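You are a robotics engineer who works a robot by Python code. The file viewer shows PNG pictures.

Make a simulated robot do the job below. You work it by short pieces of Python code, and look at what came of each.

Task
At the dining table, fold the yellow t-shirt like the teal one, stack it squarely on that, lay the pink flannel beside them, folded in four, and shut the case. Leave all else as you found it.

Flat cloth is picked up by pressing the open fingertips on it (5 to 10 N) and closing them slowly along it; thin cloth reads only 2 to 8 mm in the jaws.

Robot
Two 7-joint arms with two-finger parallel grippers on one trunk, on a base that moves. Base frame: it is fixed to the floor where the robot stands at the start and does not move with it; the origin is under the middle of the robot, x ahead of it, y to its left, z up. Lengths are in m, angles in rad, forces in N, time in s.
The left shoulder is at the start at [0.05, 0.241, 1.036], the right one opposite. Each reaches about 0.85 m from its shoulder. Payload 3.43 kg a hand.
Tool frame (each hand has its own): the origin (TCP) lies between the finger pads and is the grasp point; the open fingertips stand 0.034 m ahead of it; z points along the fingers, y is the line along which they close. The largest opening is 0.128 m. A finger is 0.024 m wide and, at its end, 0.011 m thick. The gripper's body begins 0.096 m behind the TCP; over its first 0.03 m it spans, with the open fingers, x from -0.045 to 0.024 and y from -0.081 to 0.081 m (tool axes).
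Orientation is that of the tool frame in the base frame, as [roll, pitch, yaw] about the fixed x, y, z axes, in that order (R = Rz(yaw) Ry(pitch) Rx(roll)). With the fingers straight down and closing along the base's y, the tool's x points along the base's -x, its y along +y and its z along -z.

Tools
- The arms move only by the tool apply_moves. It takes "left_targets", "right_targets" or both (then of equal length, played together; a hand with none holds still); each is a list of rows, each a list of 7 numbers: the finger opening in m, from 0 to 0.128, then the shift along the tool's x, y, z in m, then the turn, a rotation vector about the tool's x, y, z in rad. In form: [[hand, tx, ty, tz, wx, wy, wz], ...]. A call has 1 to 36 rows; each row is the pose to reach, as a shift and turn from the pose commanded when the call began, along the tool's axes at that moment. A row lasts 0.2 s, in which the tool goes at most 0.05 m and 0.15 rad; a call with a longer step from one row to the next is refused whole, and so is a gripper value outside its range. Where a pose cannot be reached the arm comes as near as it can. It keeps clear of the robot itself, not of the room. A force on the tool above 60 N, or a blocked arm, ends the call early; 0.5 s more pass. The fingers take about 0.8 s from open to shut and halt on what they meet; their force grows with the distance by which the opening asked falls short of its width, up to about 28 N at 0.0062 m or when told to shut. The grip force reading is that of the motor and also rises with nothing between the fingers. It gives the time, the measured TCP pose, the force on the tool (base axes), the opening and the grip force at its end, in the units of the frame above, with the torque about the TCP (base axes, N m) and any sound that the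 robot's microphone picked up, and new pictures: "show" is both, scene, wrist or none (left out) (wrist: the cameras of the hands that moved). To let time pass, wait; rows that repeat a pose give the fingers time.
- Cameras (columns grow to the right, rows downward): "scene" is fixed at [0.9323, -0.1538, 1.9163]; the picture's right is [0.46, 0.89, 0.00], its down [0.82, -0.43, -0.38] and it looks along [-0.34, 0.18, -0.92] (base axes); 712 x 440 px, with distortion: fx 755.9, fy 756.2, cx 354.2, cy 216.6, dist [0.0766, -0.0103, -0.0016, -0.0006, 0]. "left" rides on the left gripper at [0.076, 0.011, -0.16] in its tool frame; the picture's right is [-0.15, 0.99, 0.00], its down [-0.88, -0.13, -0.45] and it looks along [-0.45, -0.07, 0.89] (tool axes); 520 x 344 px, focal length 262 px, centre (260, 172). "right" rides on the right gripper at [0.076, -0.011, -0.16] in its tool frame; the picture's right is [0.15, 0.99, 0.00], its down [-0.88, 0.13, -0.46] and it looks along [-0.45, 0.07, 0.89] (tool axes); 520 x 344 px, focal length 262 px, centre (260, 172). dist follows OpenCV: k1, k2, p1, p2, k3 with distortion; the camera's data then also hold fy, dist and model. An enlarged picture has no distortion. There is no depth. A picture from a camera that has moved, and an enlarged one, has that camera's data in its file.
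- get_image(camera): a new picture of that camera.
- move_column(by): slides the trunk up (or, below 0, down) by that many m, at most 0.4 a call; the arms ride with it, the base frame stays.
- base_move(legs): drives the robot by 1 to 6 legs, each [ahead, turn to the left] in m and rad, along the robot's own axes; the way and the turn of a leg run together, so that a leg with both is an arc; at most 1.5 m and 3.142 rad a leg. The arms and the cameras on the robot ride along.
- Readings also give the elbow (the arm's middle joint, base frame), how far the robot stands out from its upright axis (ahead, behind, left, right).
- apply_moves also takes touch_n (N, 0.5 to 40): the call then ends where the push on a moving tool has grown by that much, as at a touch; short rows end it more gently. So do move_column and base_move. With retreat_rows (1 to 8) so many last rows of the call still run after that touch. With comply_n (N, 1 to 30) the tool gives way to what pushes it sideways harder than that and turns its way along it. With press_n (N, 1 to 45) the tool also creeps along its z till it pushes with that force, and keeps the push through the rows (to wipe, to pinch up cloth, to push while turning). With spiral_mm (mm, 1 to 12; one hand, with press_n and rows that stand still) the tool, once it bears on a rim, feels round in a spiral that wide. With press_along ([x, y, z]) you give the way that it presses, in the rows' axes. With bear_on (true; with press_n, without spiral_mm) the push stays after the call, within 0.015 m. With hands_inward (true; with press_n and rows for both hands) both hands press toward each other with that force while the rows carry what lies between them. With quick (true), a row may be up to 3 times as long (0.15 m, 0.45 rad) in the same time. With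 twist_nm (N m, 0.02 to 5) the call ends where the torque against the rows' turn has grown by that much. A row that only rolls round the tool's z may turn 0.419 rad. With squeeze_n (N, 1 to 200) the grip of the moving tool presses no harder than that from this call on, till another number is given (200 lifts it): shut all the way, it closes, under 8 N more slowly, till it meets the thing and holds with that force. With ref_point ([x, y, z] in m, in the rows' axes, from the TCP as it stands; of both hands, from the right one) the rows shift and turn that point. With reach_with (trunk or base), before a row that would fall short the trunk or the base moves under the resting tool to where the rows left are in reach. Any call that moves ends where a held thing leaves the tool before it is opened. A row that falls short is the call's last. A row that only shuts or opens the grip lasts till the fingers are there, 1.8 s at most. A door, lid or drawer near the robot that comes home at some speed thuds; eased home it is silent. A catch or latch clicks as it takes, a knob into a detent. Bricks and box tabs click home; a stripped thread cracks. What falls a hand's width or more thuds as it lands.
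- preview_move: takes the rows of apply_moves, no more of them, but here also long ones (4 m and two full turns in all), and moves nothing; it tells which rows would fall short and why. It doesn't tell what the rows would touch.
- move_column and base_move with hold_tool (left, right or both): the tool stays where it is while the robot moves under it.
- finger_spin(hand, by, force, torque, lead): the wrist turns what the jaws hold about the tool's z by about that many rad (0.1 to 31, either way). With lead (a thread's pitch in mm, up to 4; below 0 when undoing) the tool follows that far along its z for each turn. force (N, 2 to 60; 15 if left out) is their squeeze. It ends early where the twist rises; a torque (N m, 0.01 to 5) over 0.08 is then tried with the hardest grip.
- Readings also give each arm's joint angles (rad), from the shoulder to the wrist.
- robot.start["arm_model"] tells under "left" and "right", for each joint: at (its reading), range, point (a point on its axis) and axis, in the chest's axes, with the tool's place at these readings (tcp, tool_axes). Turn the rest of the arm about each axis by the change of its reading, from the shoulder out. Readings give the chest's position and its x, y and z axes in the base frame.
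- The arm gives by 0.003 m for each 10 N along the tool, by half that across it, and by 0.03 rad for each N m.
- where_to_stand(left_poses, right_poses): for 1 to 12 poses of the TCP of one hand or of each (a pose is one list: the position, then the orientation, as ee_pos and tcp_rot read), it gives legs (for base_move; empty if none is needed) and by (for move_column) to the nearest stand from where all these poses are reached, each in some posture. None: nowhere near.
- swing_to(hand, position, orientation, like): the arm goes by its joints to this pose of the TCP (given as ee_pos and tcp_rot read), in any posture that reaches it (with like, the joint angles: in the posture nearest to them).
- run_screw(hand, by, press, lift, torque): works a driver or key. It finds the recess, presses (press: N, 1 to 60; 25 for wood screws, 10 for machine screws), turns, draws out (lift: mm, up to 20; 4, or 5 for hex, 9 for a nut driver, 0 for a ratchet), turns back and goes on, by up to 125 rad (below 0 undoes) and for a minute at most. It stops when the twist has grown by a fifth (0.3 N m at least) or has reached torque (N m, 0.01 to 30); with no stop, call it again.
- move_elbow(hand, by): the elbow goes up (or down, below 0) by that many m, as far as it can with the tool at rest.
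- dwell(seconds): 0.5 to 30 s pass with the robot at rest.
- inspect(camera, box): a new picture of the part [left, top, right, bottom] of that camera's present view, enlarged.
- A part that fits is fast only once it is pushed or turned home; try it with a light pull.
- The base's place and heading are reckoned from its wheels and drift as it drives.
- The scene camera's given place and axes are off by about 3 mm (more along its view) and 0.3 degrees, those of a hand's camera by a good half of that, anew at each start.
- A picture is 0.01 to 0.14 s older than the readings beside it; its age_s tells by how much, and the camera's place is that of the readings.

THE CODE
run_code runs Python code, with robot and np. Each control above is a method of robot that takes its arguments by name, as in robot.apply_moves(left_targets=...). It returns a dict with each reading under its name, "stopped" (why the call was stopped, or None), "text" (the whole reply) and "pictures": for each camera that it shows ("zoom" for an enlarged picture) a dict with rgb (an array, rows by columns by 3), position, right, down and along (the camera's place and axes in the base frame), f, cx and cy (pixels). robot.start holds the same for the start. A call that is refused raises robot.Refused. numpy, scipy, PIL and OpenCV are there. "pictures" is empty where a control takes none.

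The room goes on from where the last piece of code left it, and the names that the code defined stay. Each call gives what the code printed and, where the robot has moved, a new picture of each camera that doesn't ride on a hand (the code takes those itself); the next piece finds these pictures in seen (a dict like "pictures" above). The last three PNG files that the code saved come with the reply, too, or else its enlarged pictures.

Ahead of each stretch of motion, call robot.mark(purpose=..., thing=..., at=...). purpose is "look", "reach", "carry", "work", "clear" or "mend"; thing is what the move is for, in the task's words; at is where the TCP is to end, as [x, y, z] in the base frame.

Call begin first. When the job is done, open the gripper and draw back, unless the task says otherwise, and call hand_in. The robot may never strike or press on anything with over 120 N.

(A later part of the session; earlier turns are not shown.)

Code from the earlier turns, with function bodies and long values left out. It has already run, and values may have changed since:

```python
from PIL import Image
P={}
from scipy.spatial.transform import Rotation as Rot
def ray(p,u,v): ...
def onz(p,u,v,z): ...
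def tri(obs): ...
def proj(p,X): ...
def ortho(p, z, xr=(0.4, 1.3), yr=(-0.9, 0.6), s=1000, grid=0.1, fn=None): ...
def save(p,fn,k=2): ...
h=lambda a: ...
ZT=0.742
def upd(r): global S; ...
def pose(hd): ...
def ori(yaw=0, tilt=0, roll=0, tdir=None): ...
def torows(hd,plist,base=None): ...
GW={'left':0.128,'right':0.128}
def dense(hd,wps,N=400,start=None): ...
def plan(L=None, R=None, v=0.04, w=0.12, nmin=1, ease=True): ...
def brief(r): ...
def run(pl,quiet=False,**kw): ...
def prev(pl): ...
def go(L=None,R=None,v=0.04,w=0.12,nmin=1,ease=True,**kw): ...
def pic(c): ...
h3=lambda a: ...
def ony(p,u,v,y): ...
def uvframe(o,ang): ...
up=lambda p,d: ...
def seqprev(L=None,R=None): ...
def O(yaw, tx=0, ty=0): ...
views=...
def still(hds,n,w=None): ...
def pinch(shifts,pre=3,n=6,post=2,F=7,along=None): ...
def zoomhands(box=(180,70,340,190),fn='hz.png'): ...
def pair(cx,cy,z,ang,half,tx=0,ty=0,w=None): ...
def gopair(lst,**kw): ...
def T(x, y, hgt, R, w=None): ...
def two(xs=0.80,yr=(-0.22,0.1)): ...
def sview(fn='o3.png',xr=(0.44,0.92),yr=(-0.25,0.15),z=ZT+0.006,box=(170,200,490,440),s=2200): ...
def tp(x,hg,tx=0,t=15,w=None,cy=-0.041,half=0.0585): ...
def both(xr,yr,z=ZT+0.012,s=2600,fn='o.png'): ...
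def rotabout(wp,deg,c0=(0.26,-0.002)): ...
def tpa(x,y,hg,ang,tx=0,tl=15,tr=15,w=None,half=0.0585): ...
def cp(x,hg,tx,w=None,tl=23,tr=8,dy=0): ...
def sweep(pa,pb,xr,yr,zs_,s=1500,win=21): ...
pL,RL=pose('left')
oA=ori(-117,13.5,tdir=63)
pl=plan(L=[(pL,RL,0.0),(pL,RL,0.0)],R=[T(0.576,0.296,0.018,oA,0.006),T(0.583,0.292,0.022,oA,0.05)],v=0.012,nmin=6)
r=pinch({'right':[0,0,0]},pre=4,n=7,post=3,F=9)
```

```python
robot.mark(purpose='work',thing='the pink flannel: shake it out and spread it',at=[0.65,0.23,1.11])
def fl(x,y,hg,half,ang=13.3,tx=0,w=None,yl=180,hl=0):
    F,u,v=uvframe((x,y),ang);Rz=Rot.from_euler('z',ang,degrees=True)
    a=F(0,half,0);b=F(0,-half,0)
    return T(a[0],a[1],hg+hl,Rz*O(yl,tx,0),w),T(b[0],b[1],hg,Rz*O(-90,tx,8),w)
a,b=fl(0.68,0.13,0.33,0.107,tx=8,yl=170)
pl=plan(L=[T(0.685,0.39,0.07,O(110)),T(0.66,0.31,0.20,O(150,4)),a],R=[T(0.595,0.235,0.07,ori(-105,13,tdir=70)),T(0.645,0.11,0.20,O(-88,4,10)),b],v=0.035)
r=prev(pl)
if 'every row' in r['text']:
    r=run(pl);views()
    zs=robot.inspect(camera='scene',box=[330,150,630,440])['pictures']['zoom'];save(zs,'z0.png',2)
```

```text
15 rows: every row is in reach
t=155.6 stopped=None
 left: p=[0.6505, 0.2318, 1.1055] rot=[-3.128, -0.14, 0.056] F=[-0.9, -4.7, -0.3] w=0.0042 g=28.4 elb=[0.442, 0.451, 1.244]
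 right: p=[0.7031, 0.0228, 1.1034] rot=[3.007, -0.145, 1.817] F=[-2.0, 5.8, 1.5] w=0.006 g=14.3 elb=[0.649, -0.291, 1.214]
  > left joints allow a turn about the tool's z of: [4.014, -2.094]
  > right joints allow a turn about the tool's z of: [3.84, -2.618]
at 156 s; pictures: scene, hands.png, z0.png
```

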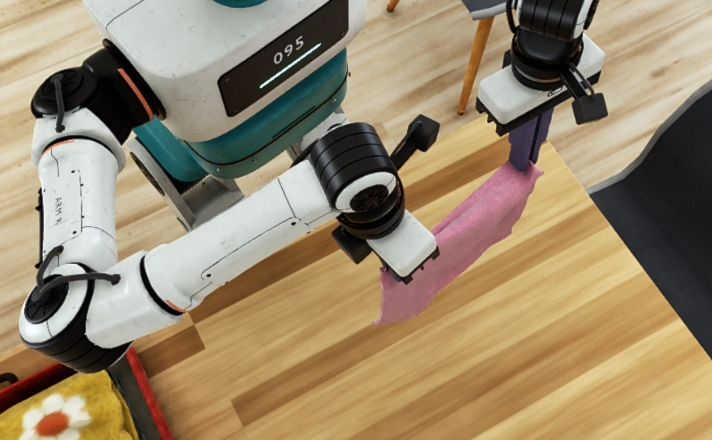

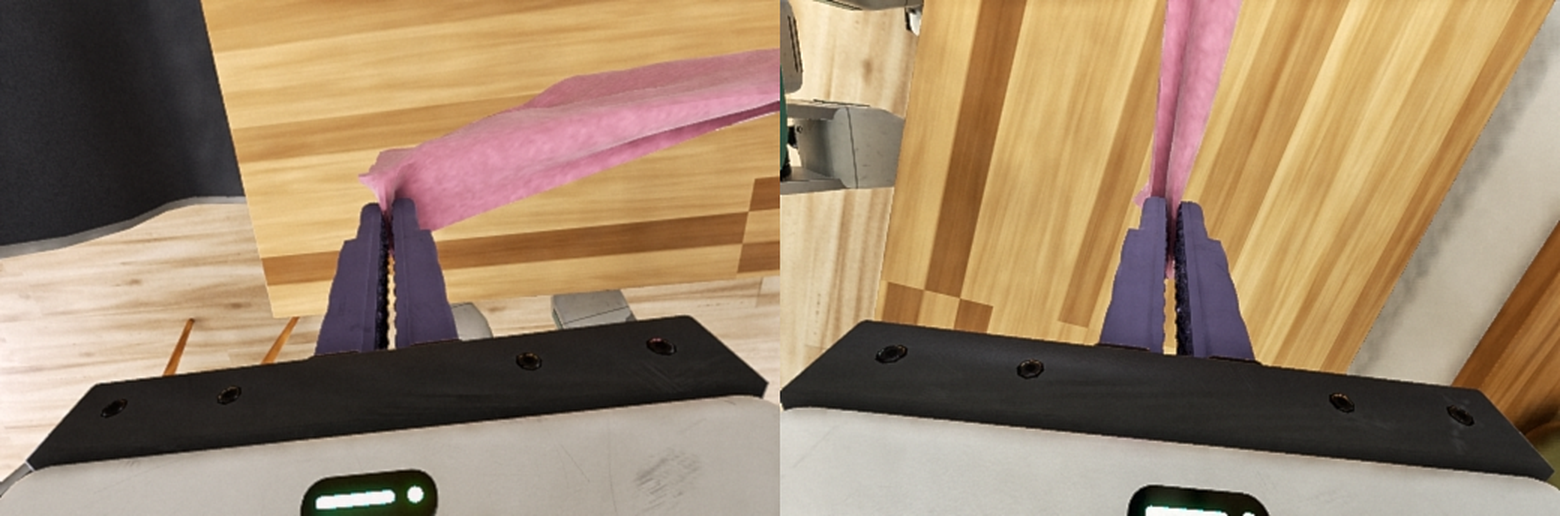

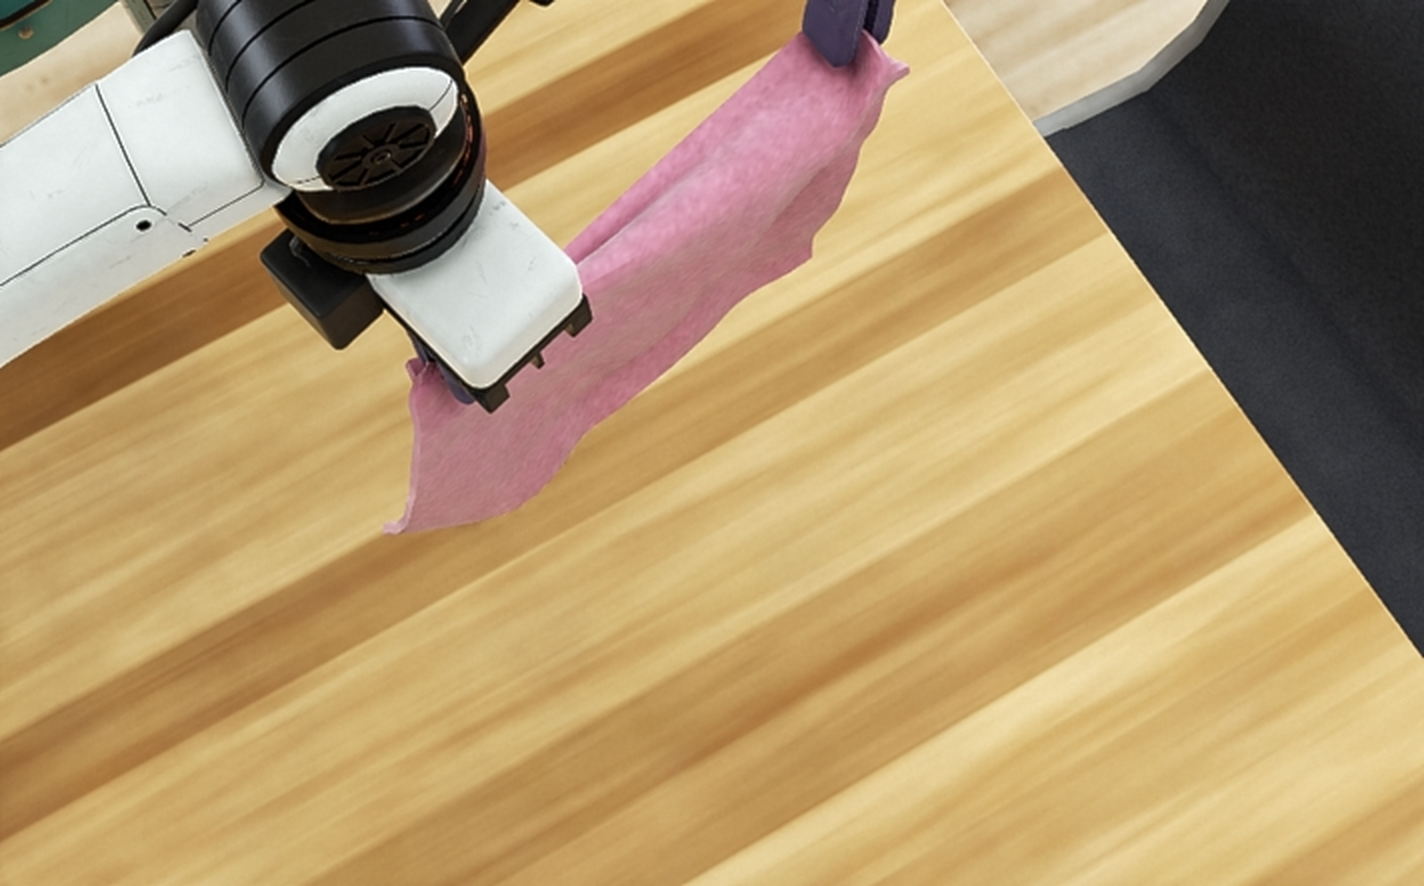

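```python
def onplane(p,u,v,p0,n):
    o,d=ray(p,u,v);return o+d*((np.array(p0)-o)@n)/(d@n)
F_,u_,v_=uvframe((0.68,0.13),13.3)
for n,uv in dict(rb=(388,530),lb=(812,258),lt=(905,70),rt=(410,363),mid=(650,385)).items():
    X=onplane(zs,h(uv[0]),h(uv[1]),[0.68-0.003,0.13-0.007,0],u_);print(n,X,'lat',(X-[0.677,0.123,0])@v_,'h',X[2]-ZT)
za=robot.inspect(camera='left',box=[220,10,520,180])['pictures']['zoom'];save(za,'z1.png',2.5)
print(tri([(zs,h(905),h(70)),(P['left'],360/1.5,177/1.5)]))
```

```text
rb [ 0.7075 -0.0062  0.878 ] lat -0.13271833384029283 h 0.13598834716474828
lb [0.6295 0.3239 0.648 ] lat 0.20640257037890572 h -0.09396892205354779
lt [0.6316 0.3151 0.9135] lat 0.19735883807222657 h 0.17148815513470272
rt [ 0.7067 -0.0026  1.111 ] lat -0.12911031549418361 h 0.3690130971029131
mid [0.6615 0.1886 0.6883] lat 0.06741807902350459 h -0.053714350169601355
(array([0.6764, 0.2479, 1.0585]), [0.0014, 0.0014])
at 158 s; pictures: z1.png
```

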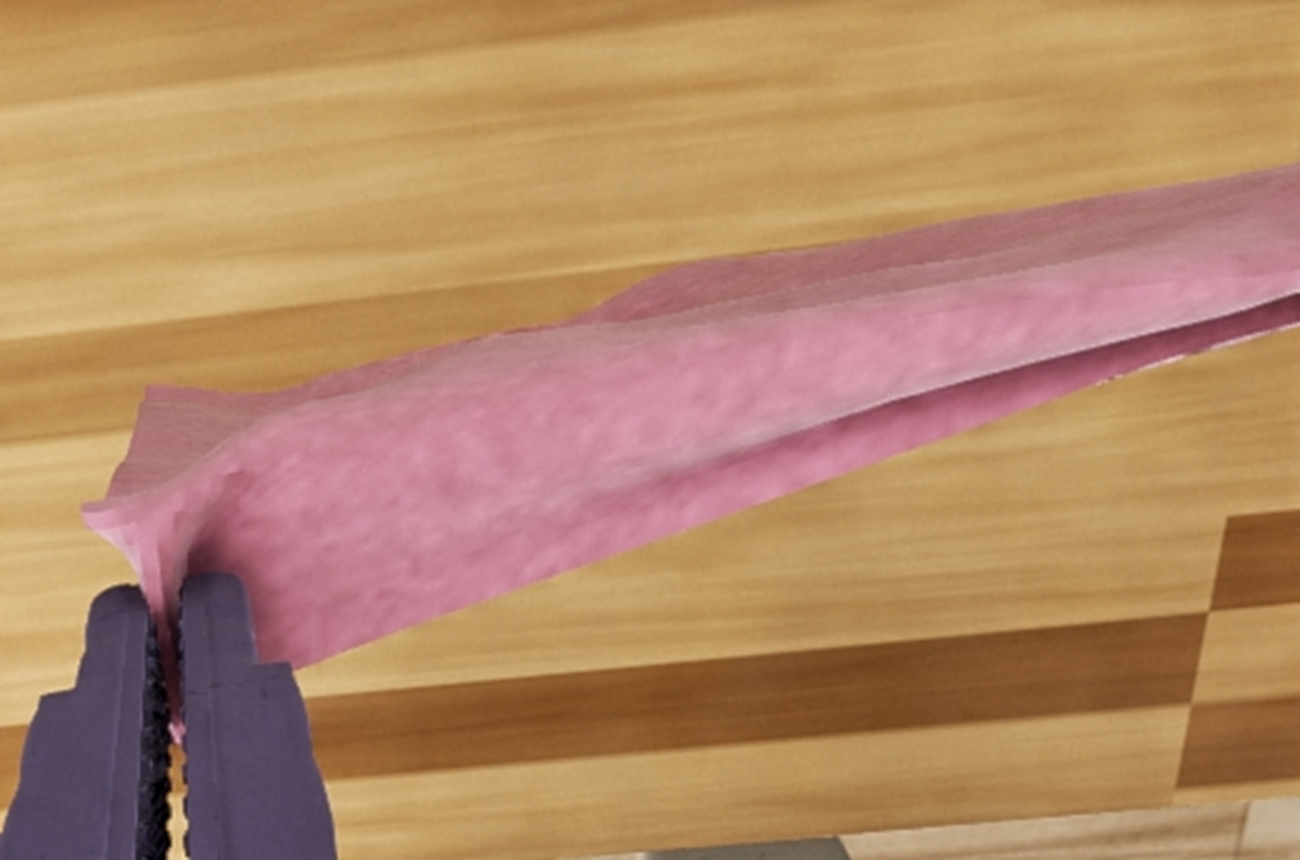

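```python
print('lb',tri([(zs,h(812),h(258)),(za,147/2.5,386/2.5)]))
print('mid',tri([(zs,h(690),h(350)),(za,680/2.5,265/2.5)]))
for hg in (0.06,0.09,0.12): print(hg,onz(zs,h(388),h(530),ZT+hg))
```

```text
lb (array([0.6895, 0.2418, 0.8759]), [0.0067, 0.0067])
mid (array([0.719 , 0.1218, 1.0013]), [0.0064, 0.0064])
0.06 [0.6911 0.0046 0.802 ]
0.09 [0.6976 0.0004 0.832 ]
0.12 [ 0.7041 -0.0039  0.862 ]
at 158 s; pictures: none, as the robot has not moved
```

```python
robot.mark(purpose='work',thing='the pink flannel: lay it flat',at=[0.555,0.19,0.79])
def ff(U,hg,tx,w=None,half=0.1035,ang=13.3,yl=175):
    q=uvframe((0.68,0.11),13.3)[0](U,0,0);return fl(q[0],q[1],hg,half,ang,tx,w,yl)
lst=[ff(0.10,0.30,16),ff(0.135,0.262,20),ff(0.09,0.215,20),ff(-0.02,0.105,18),ff(-0.105,0.018,12)]
pl=plan(L=[a for a,b in lst],R=[b for a,b in lst],v=0.026)
r=prev(pl)
def fview(fn='o3.png',z=ZT+0.004):
    return sview(fn,xr=(0.48,0.9),yr=(-0.1,0.34),z=z,box=(280,170,640,440),s=2400)
if 'every row' in r['text']:
    r=run(pl);views();zs=fview()
```

```text
20 rows: every row is in reach
t=162.9 stopped=None
 left: p=[0.5483, 0.1867, 0.7941] rot=[-3.128, -0.213, 0.14] F=[2.8, -7.4, 0.8] w=0.0042 g=28.3 elb=[0.475, 0.465, 1.108]
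 right: p=[0.598, -0.0235, 0.7937] rot=[2.922, -0.131, 1.819] F=[-1.3, 6.0, 2.1] w=0.006 g=14.5 elb=[0.645, -0.351, 1.054]
  > left joints allow a turn about the tool's z of: [5.061, -1.745]
  > right joints allow a turn about the tool's z of: [3.316, -3.665]
at 163 s; pictures: scene, hands.png, o3.png
```

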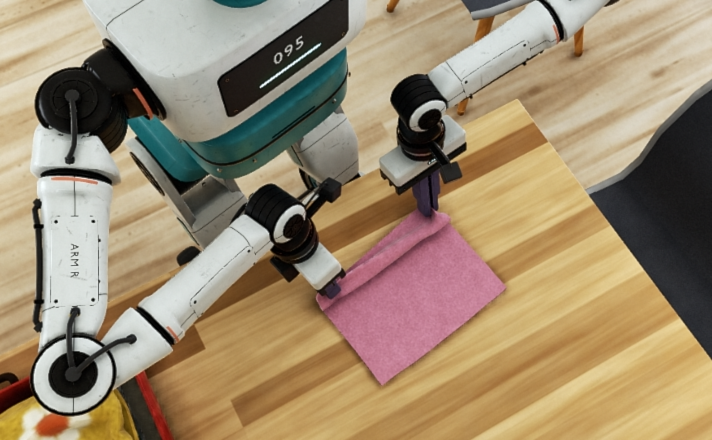

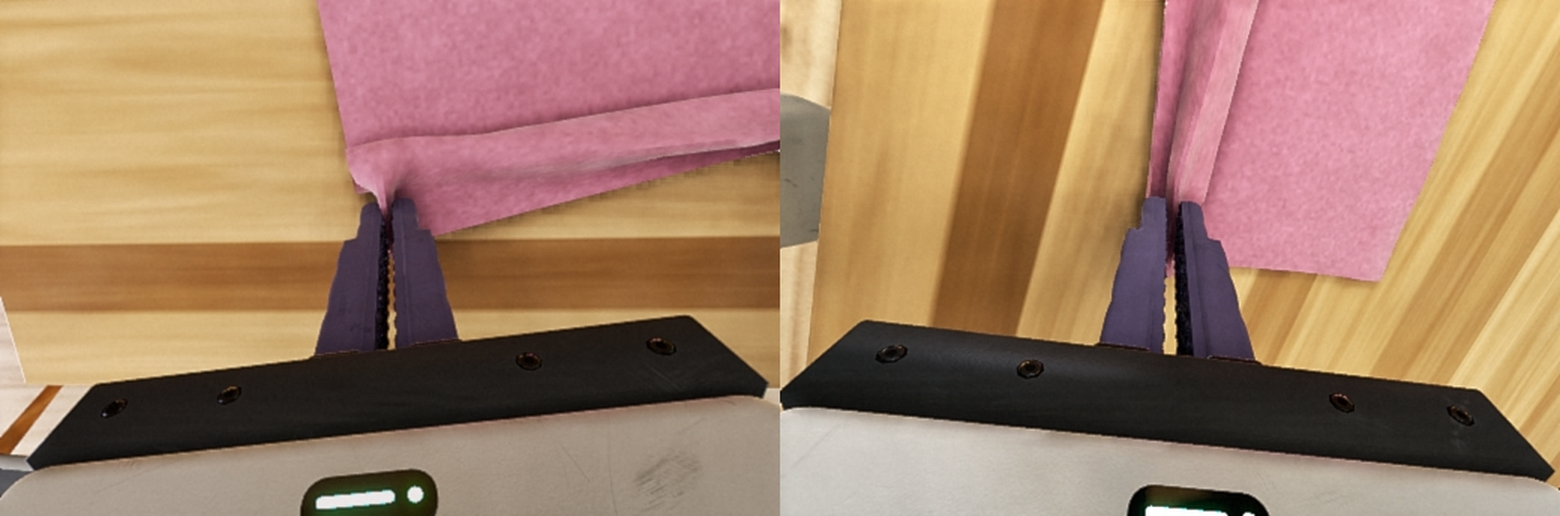

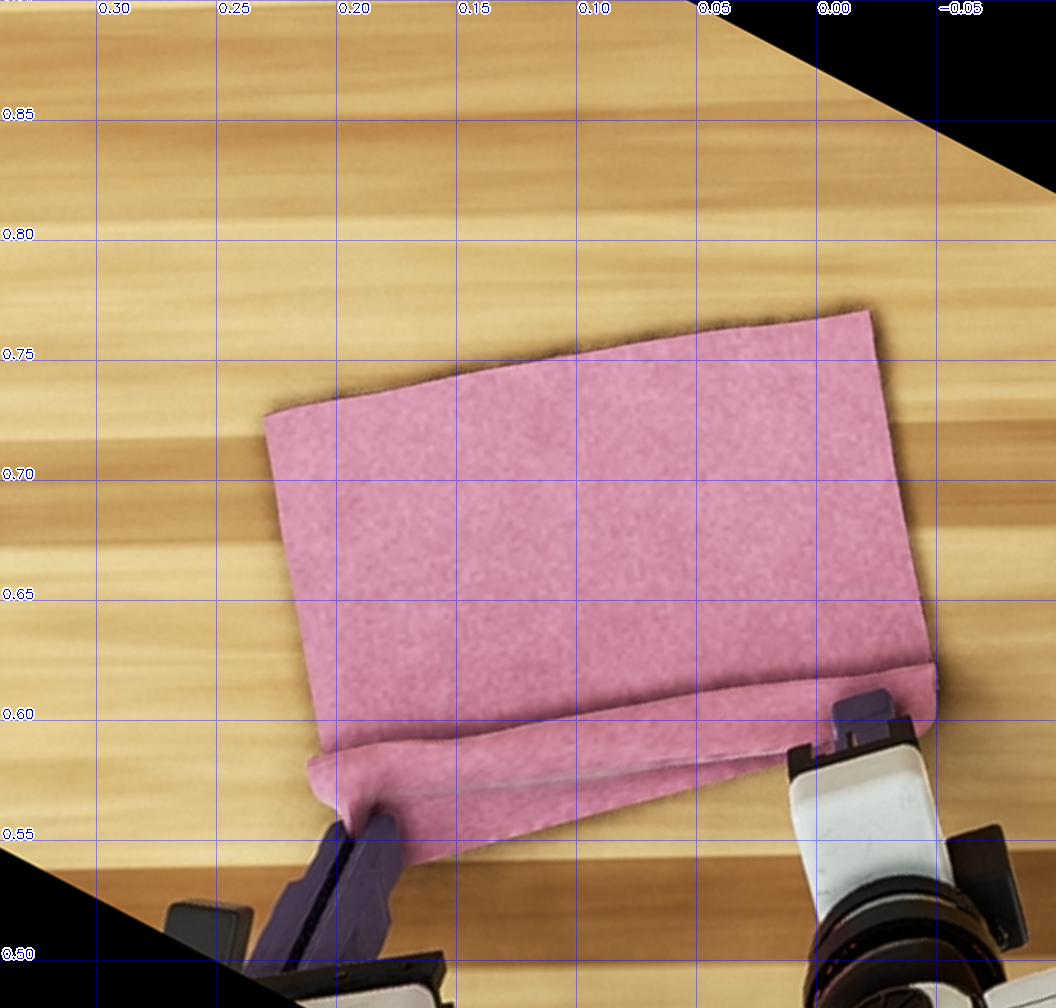

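```python
lst=[ff(-0.112,0.035,16,half=0.097),ff(-0.145,0.022,18,half=0.098)]
pl=plan(L=[a for a,b in lst],R=[b for a,b in lst],v=0.012)
r=prev(pl)
if 'every row' in r['text']:
    r=run(pl);views();zs=fview()
```

```text
6 rows: left hand would fall short: row 6 (row 6: joint 4 at its end (1 is at the shoulder); short by 0.008 m and 0.0 rad; the last pose is in reach with the trunk moved by 0.05 m; with reach_with the robot looks for a place from which the rows are in reach)
right hand would fall short: row 5, 6 (row 5: joint 4 at its end (1 is at the shoulder); short by 0.015 m and 0.017 rad; the last pose is in reach with the trunk moved by 0.05 m; with reach_with the robot looks for a place from which the rows are in reach)
at 163 s; pictures: scene
```

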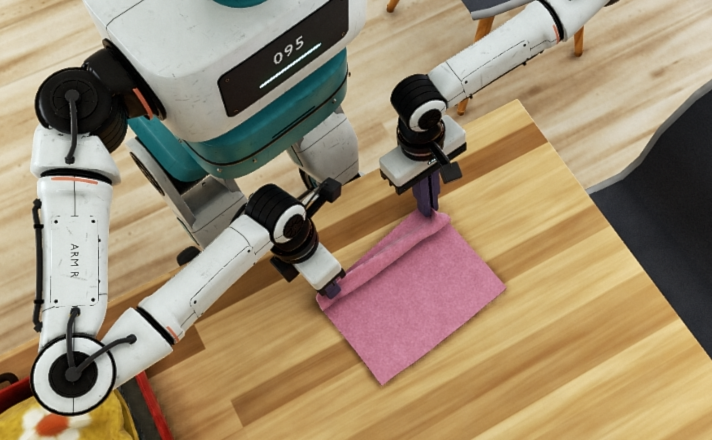

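```python
lst=[ff(-0.112,0.035,10,half=0.097),ff(-0.142,0.022,6,half=0.098)]
pl=plan(L=[a for a,b in lst],R=[b for a,b in lst],v=0.012)
r=prev(pl)
if 'every row' in r['text']:
    r=run(pl);views();zs=fview()
```

```text
6 rows: every row is in reach
t=164.6 stopped=None
 left: p=[0.5143, 0.1749, 0.7963] rot=[-3.121, -0.103, 0.154] F=[1.5, 0.1, 0.6] w=0.0042 g=27.9 elb=[0.481, 0.458, 1.104]
 right: p=[0.5611, -0.0248, 0.796] rot=[3.046, -0.133, 1.808] F=[0.6, 0.4, 1.3] w=0.006 g=15.2 elb=[0.648, -0.342, 1.055]
  > left joints allow a turn about the tool's z of: [4.887, -1.571]
  > right joints allow a turn about the tool's z of: [3.142, -3.665]
at 165 s; pictures: scene, hands.png, o3.png
```

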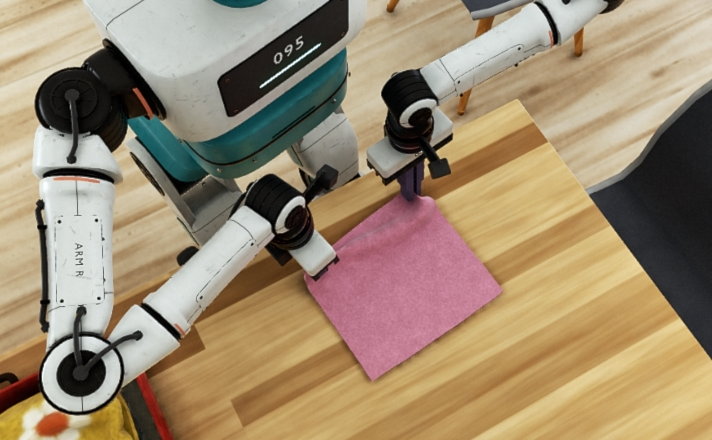

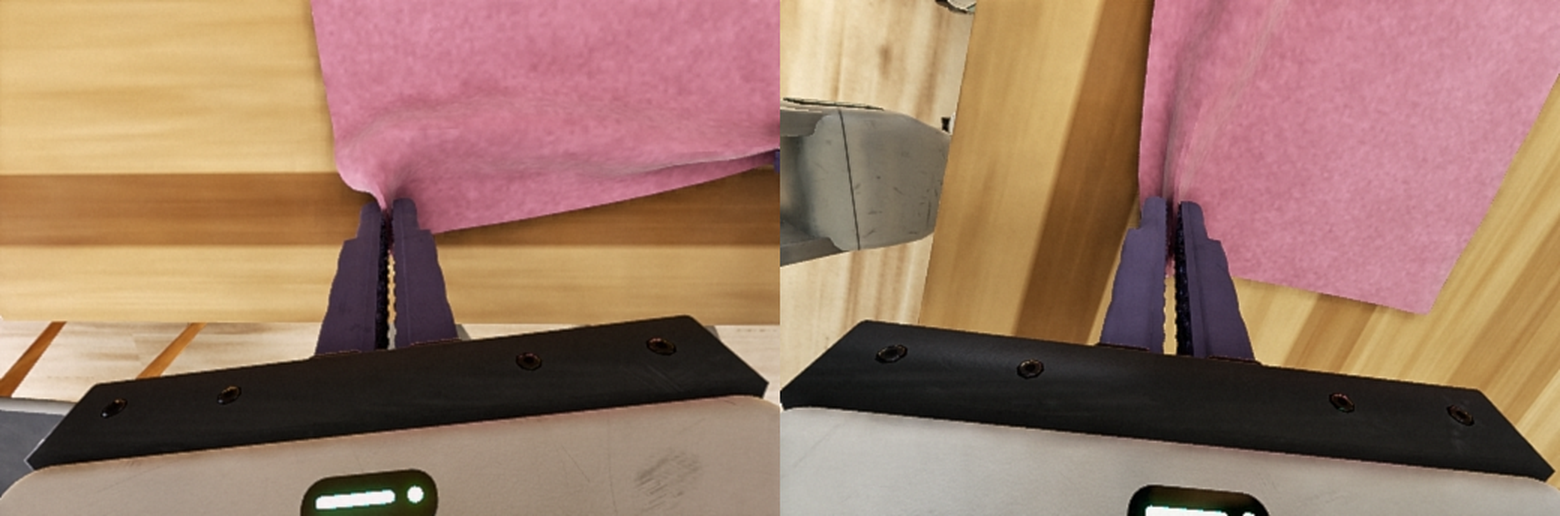

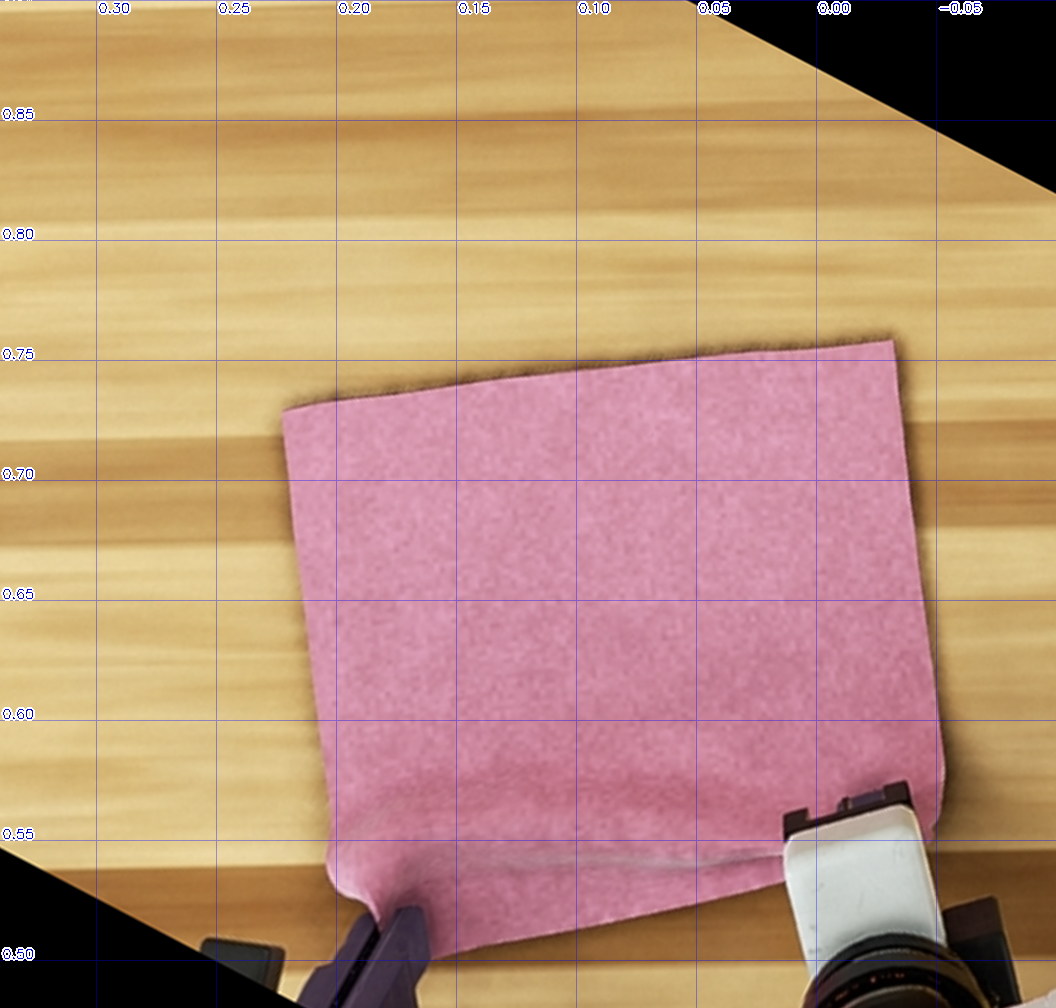

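```python
robot.mark(purpose='clear',thing='the pink flannel',at=[0.58,0.21,0.87])
a,b=ff(-0.142,0.022,6,half=0.098,w=0.045)
F_,u_,v_=uvframe((0,0),13.3)
a=(a[0]+v_*0.014,a[1],0.045);b=(b[0]-u_*0.018,b[1],0.045)
r=go(L=[a],R=[b],nmin=5,quiet=True)
r=go(L=[(up(a[0],0.04),a[1]),T(0.58,0.215,0.11,O(140,0,-4),0.05)],R=[(up(b[0],0.04),b[1]),T(0.61,-0.06,0.11,O(-84,0,6),0.05)],v=0.035)
views();zs=fview()
```

```text
t=168.3 stopped=None
 left: p=[0.5789, 0.2179, 0.8854] rot=[3.087, -0.047, -0.693] F=[-0.5, -2.5, 1.0] w=0.0508 g=0.0 elb=[0.433, 0.497, 1.146]
 right: p=[0.61, -0.0647, 0.8854] rot=[3.133, -0.105, 1.674] F=[-3.2, 0.0, 0.7] w=0.0508 g=0.1 elb=[0.629, -0.389, 1.102]
  > left joints allow a turn about the tool's z of: [3.316, -2.618]
  > right joints allow a turn about the tool's z of: [2.967, -2.967]
at 168 s; pictures: scene, hands.png, o3.png
```

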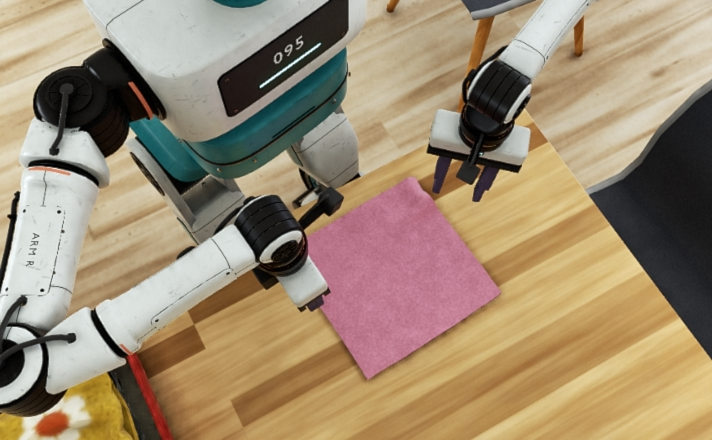

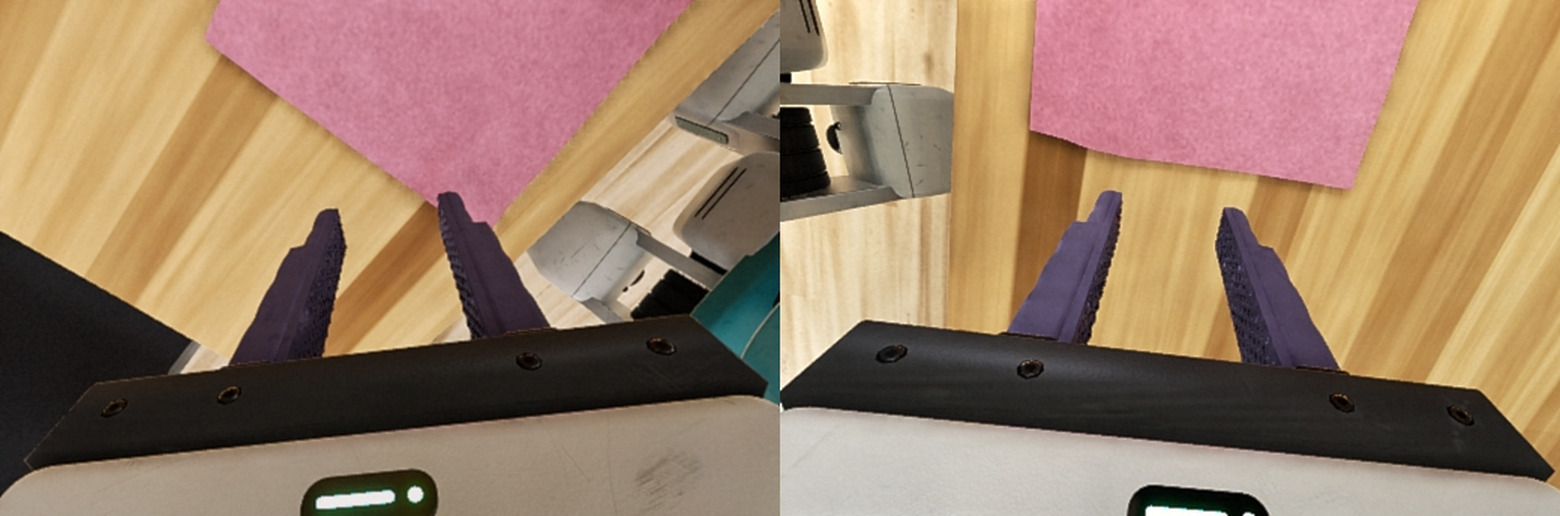

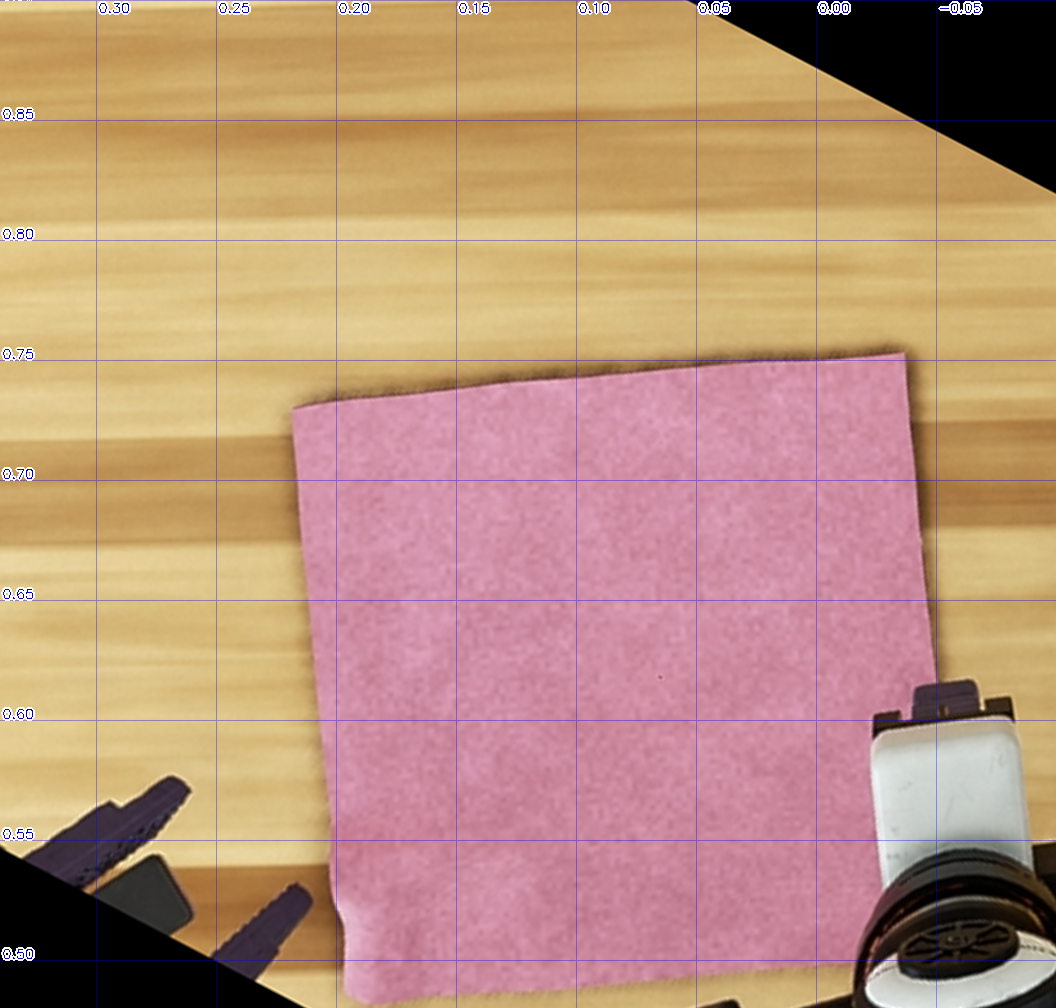

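```python
z_=ZT+0.003
cFL=onz(P['left'],206/1.5,39/1.5,z_);cNR=onz(P['right'],(1030-780)/1.5,130/1.5,z_);cFR=onz(P['right'],(1351-780)/1.5,189/1.5,z_);cNL=onz(P['left'],497/1.5,228/1.5,z_)
print(cFL,cFR,cNR,cNL)
cen=(cFL+cNR)/2;ang=np.degrees(np.arctan2(*(cFL-cFR)[[1,0]]))-90;print(cen,ang,np.linalg.norm(cFL-cFR),np.linalg.norm(cFR-cNR))
def fp(U,V,hg,tx=0,w=None,half=0.102,t=9,c=None,a=None):
    a=ang if a is None else a;q=uvframe(cen if c is None else c,a)[0](U,V,0)
    return tpa(q[0],q[1],hg,a,tx,t,t,w,half)
robot.mark(purpose='reach',thing='the pink flannel, its middle line',at=list(map(float,fp(0,0,0.003)[0][0])))
a,b=fp(0,0,0.035,w=0.05)
pl=plan(L=[a],R=[b],v=0.035,w=0.13)
r=prev(pl)
if 'every row' in r['text']:
    r=run(pl);views()
    a=ortho(P['left'],z_,xr=(0.45,0.78),yr=(0.05,0.25),s=2600,grid=0.02);b=ortho(P['right'],z_,xr=(0.45,0.78),yr=(-0.09,0.11),s=2600,grid=0.02)
    Image.fromarray(np.hstack([a,b])).save('o.png')
```

```text
[0.7293 0.2255 0.745 ] [ 0.7531 -0.0302  0.745 ] [ 0.5033 -0.0472  0.745 ] [0.4798 0.1868 0.745 ]
[0.6163 0.0891 0.745 ] 5.309622384666071 0.2568622210519859 0.2503843549034324
8 rows: every row is in reach
t=170.4 stopped=None
 left: p=[0.6068, 0.1963, 0.8115] rot=[-3.135, -0.157, -1.482] F=[0.4, 0.1, 0.5] w=0.0508 g=0.1 elb=[0.451, 0.486, 1.104]
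 right: p=[0.6267, -0.0175, 0.8104] rot=[3.14, -0.154, 1.665] F=[-1.6, -1.7, 1.4] w=0.0508 g=0.1 elb=[0.645, -0.353, 1.064]
  > left joints allow a turn about the tool's z of: [2.618, -3.316]
  > right joints allow a turn about the tool's z of: [2.967, -2.967]
at 170 s; pictures: scene, hands.png, o.png
```

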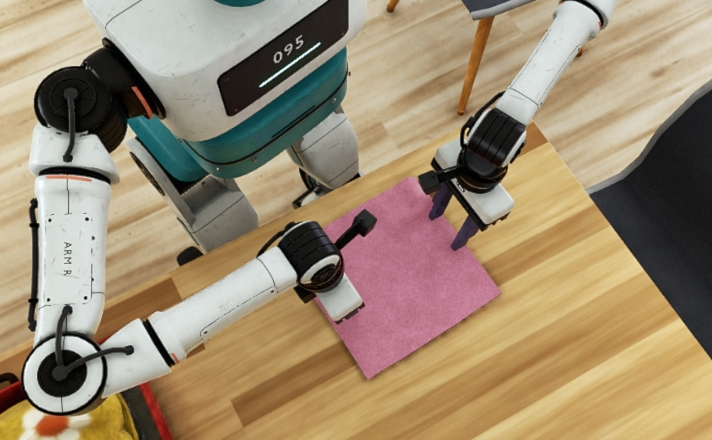

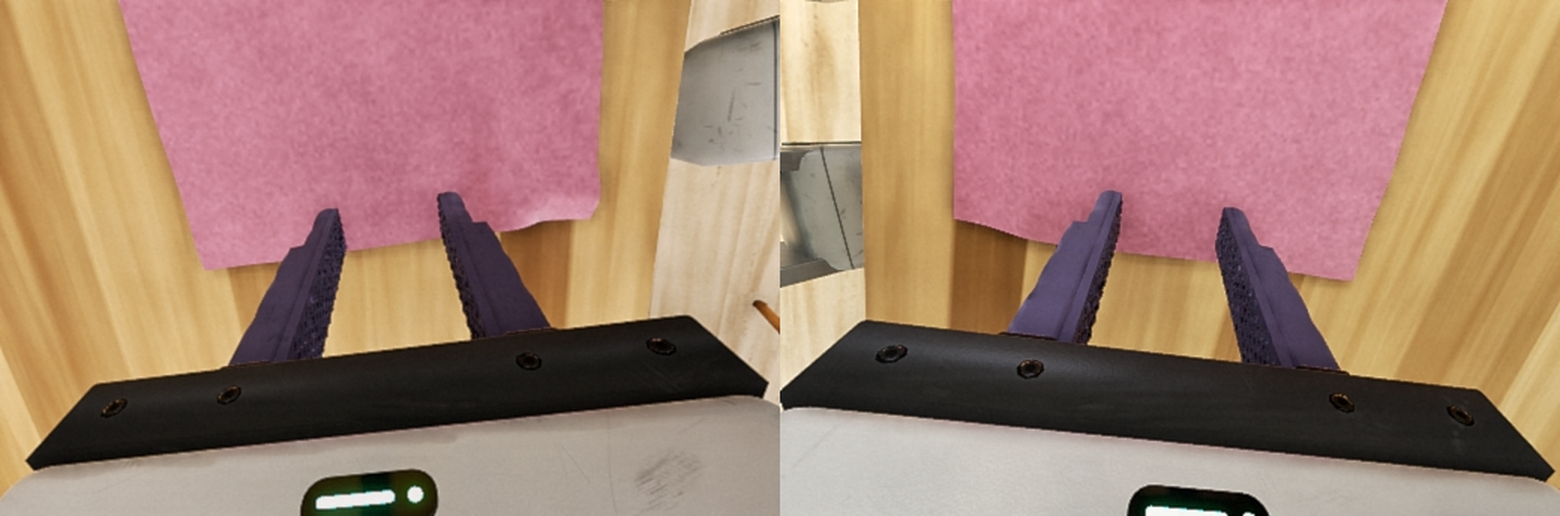

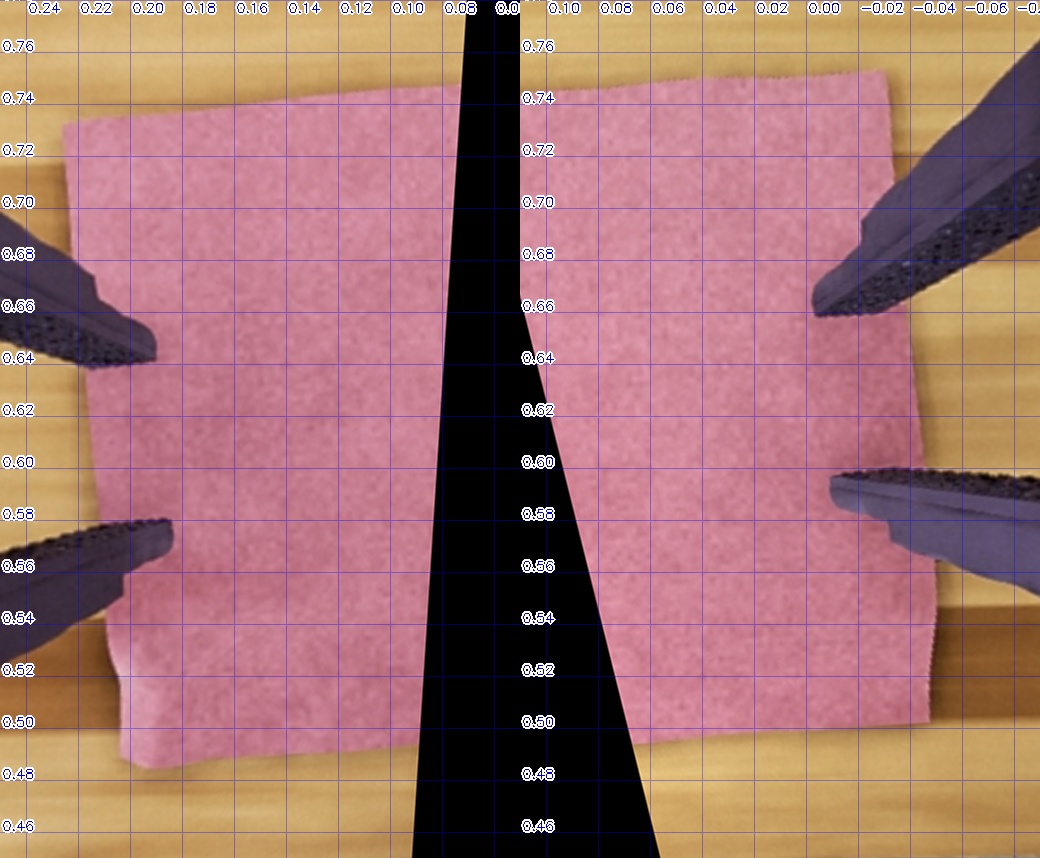

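```python
cen=cen+[0.0005,0,0];ang=4.8
r=gopair([fp(0,0,0.0055)],v=0.015,quiet=True)
r=pinch({'left':[0,0,0],'right':[0,0,0]},pre=4,n=7,post=3,F=9)
views();zoomhands()
```

```text
t=177.1 stopped=stopped in row 10 (left hand): the held thing left the tool; the commanded pose is now the measured one
 left: p=[0.608, 0.1944, 0.7793] rot=[3.14, -0.157, -1.484] F=[-1.4, -2.1, 1.4] w=0.0074 g=1.1 elb=[0.456, 0.481, 1.086]
 right: p=[0.6254, -0.0162, 0.7789] rot=[-3.14, -0.164, 1.656] F=[0.5, -1.3, 2.8] w=0.0072 g=0.8 elb=[0.642, -0.353, 1.047]
  > left joints allow a turn about the tool's z of: [2.618, -3.316]
  > right joints allow a turn about the tool's z of: [3.316, -2.967]
  > stopped in row 10 (left hand): the held thing left the tool; the commanded pose is now the measured one
at 177 s; pictures: scene, hands.png, hz.png
```

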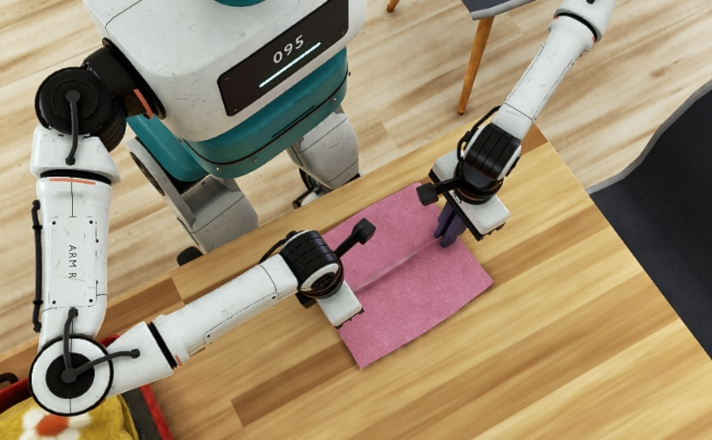

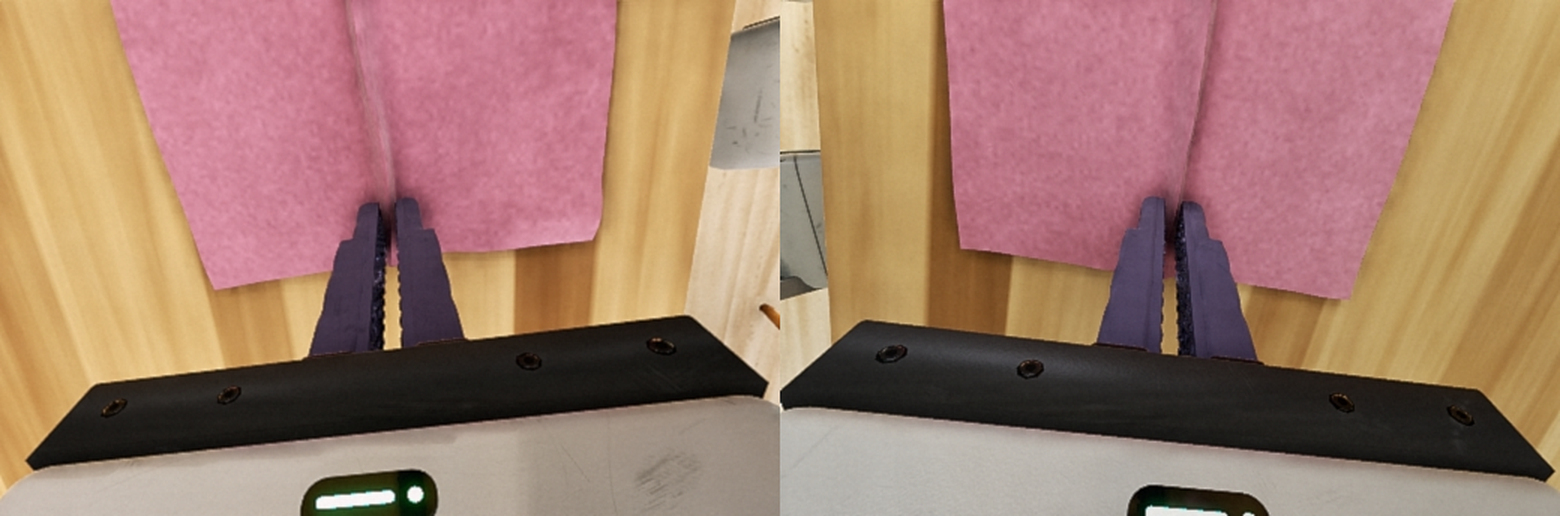

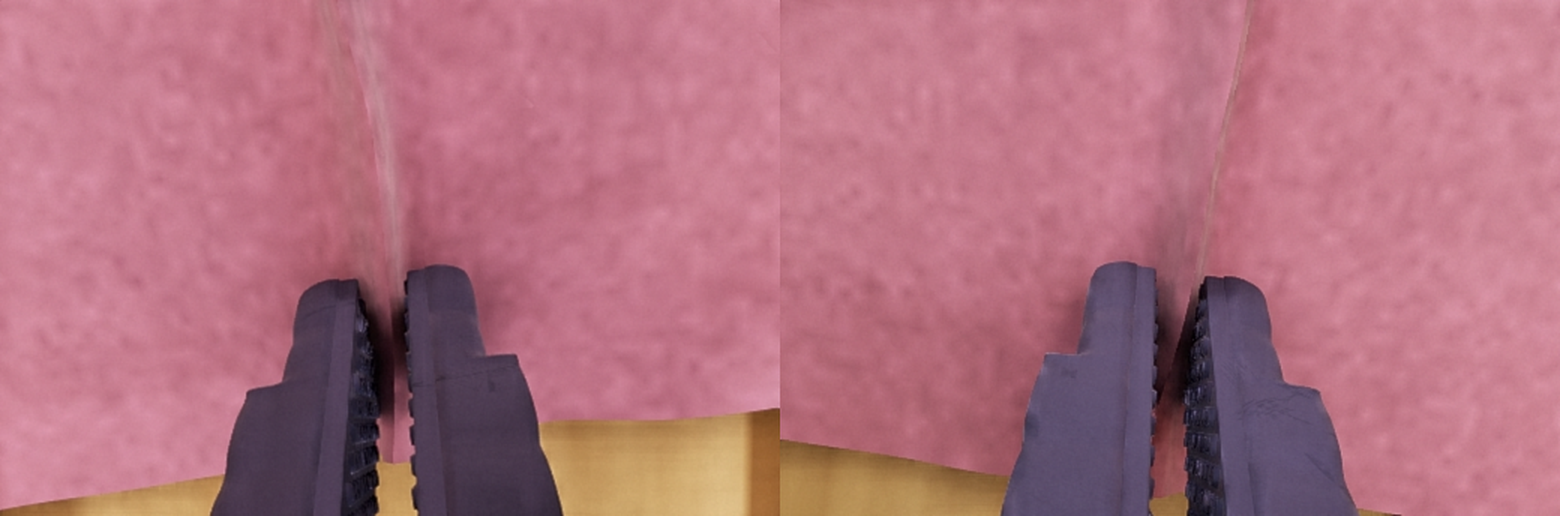

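```python
r=upd(robot.apply_moves(left_targets=[[0.0,0,0,0,0,0,0]]*4,right_targets=[[0.0,0,0,0,0,0,0]]*4,press_n=6));GW['left']=GW['right']=0.0;brief(r)
zoomhands();zs=fview()
```

```text
t=178.4 stopped=None
 left: p=[0.608, 0.1944, 0.7786] rot=[3.142, -0.157, -1.484] F=[-1.0, -1.3, 6.5] w=0.0044 g=26.8 elb=[0.456, 0.481, 1.086]
 right: p=[0.6252, -0.0162, 0.7784] rot=[3.14, -0.164, 1.656] F=[0.1, -1.0, 5.8] w=0.0042 g=27.1 elb=[0.642, -0.353, 1.046]
  > left joints allow a turn about the tool's z of: [2.618, -3.491]
  > right joints allow a turn about the tool's z of: [3.316, -2.967]
at 178 s; pictures: scene, hz.png, o3.png
```

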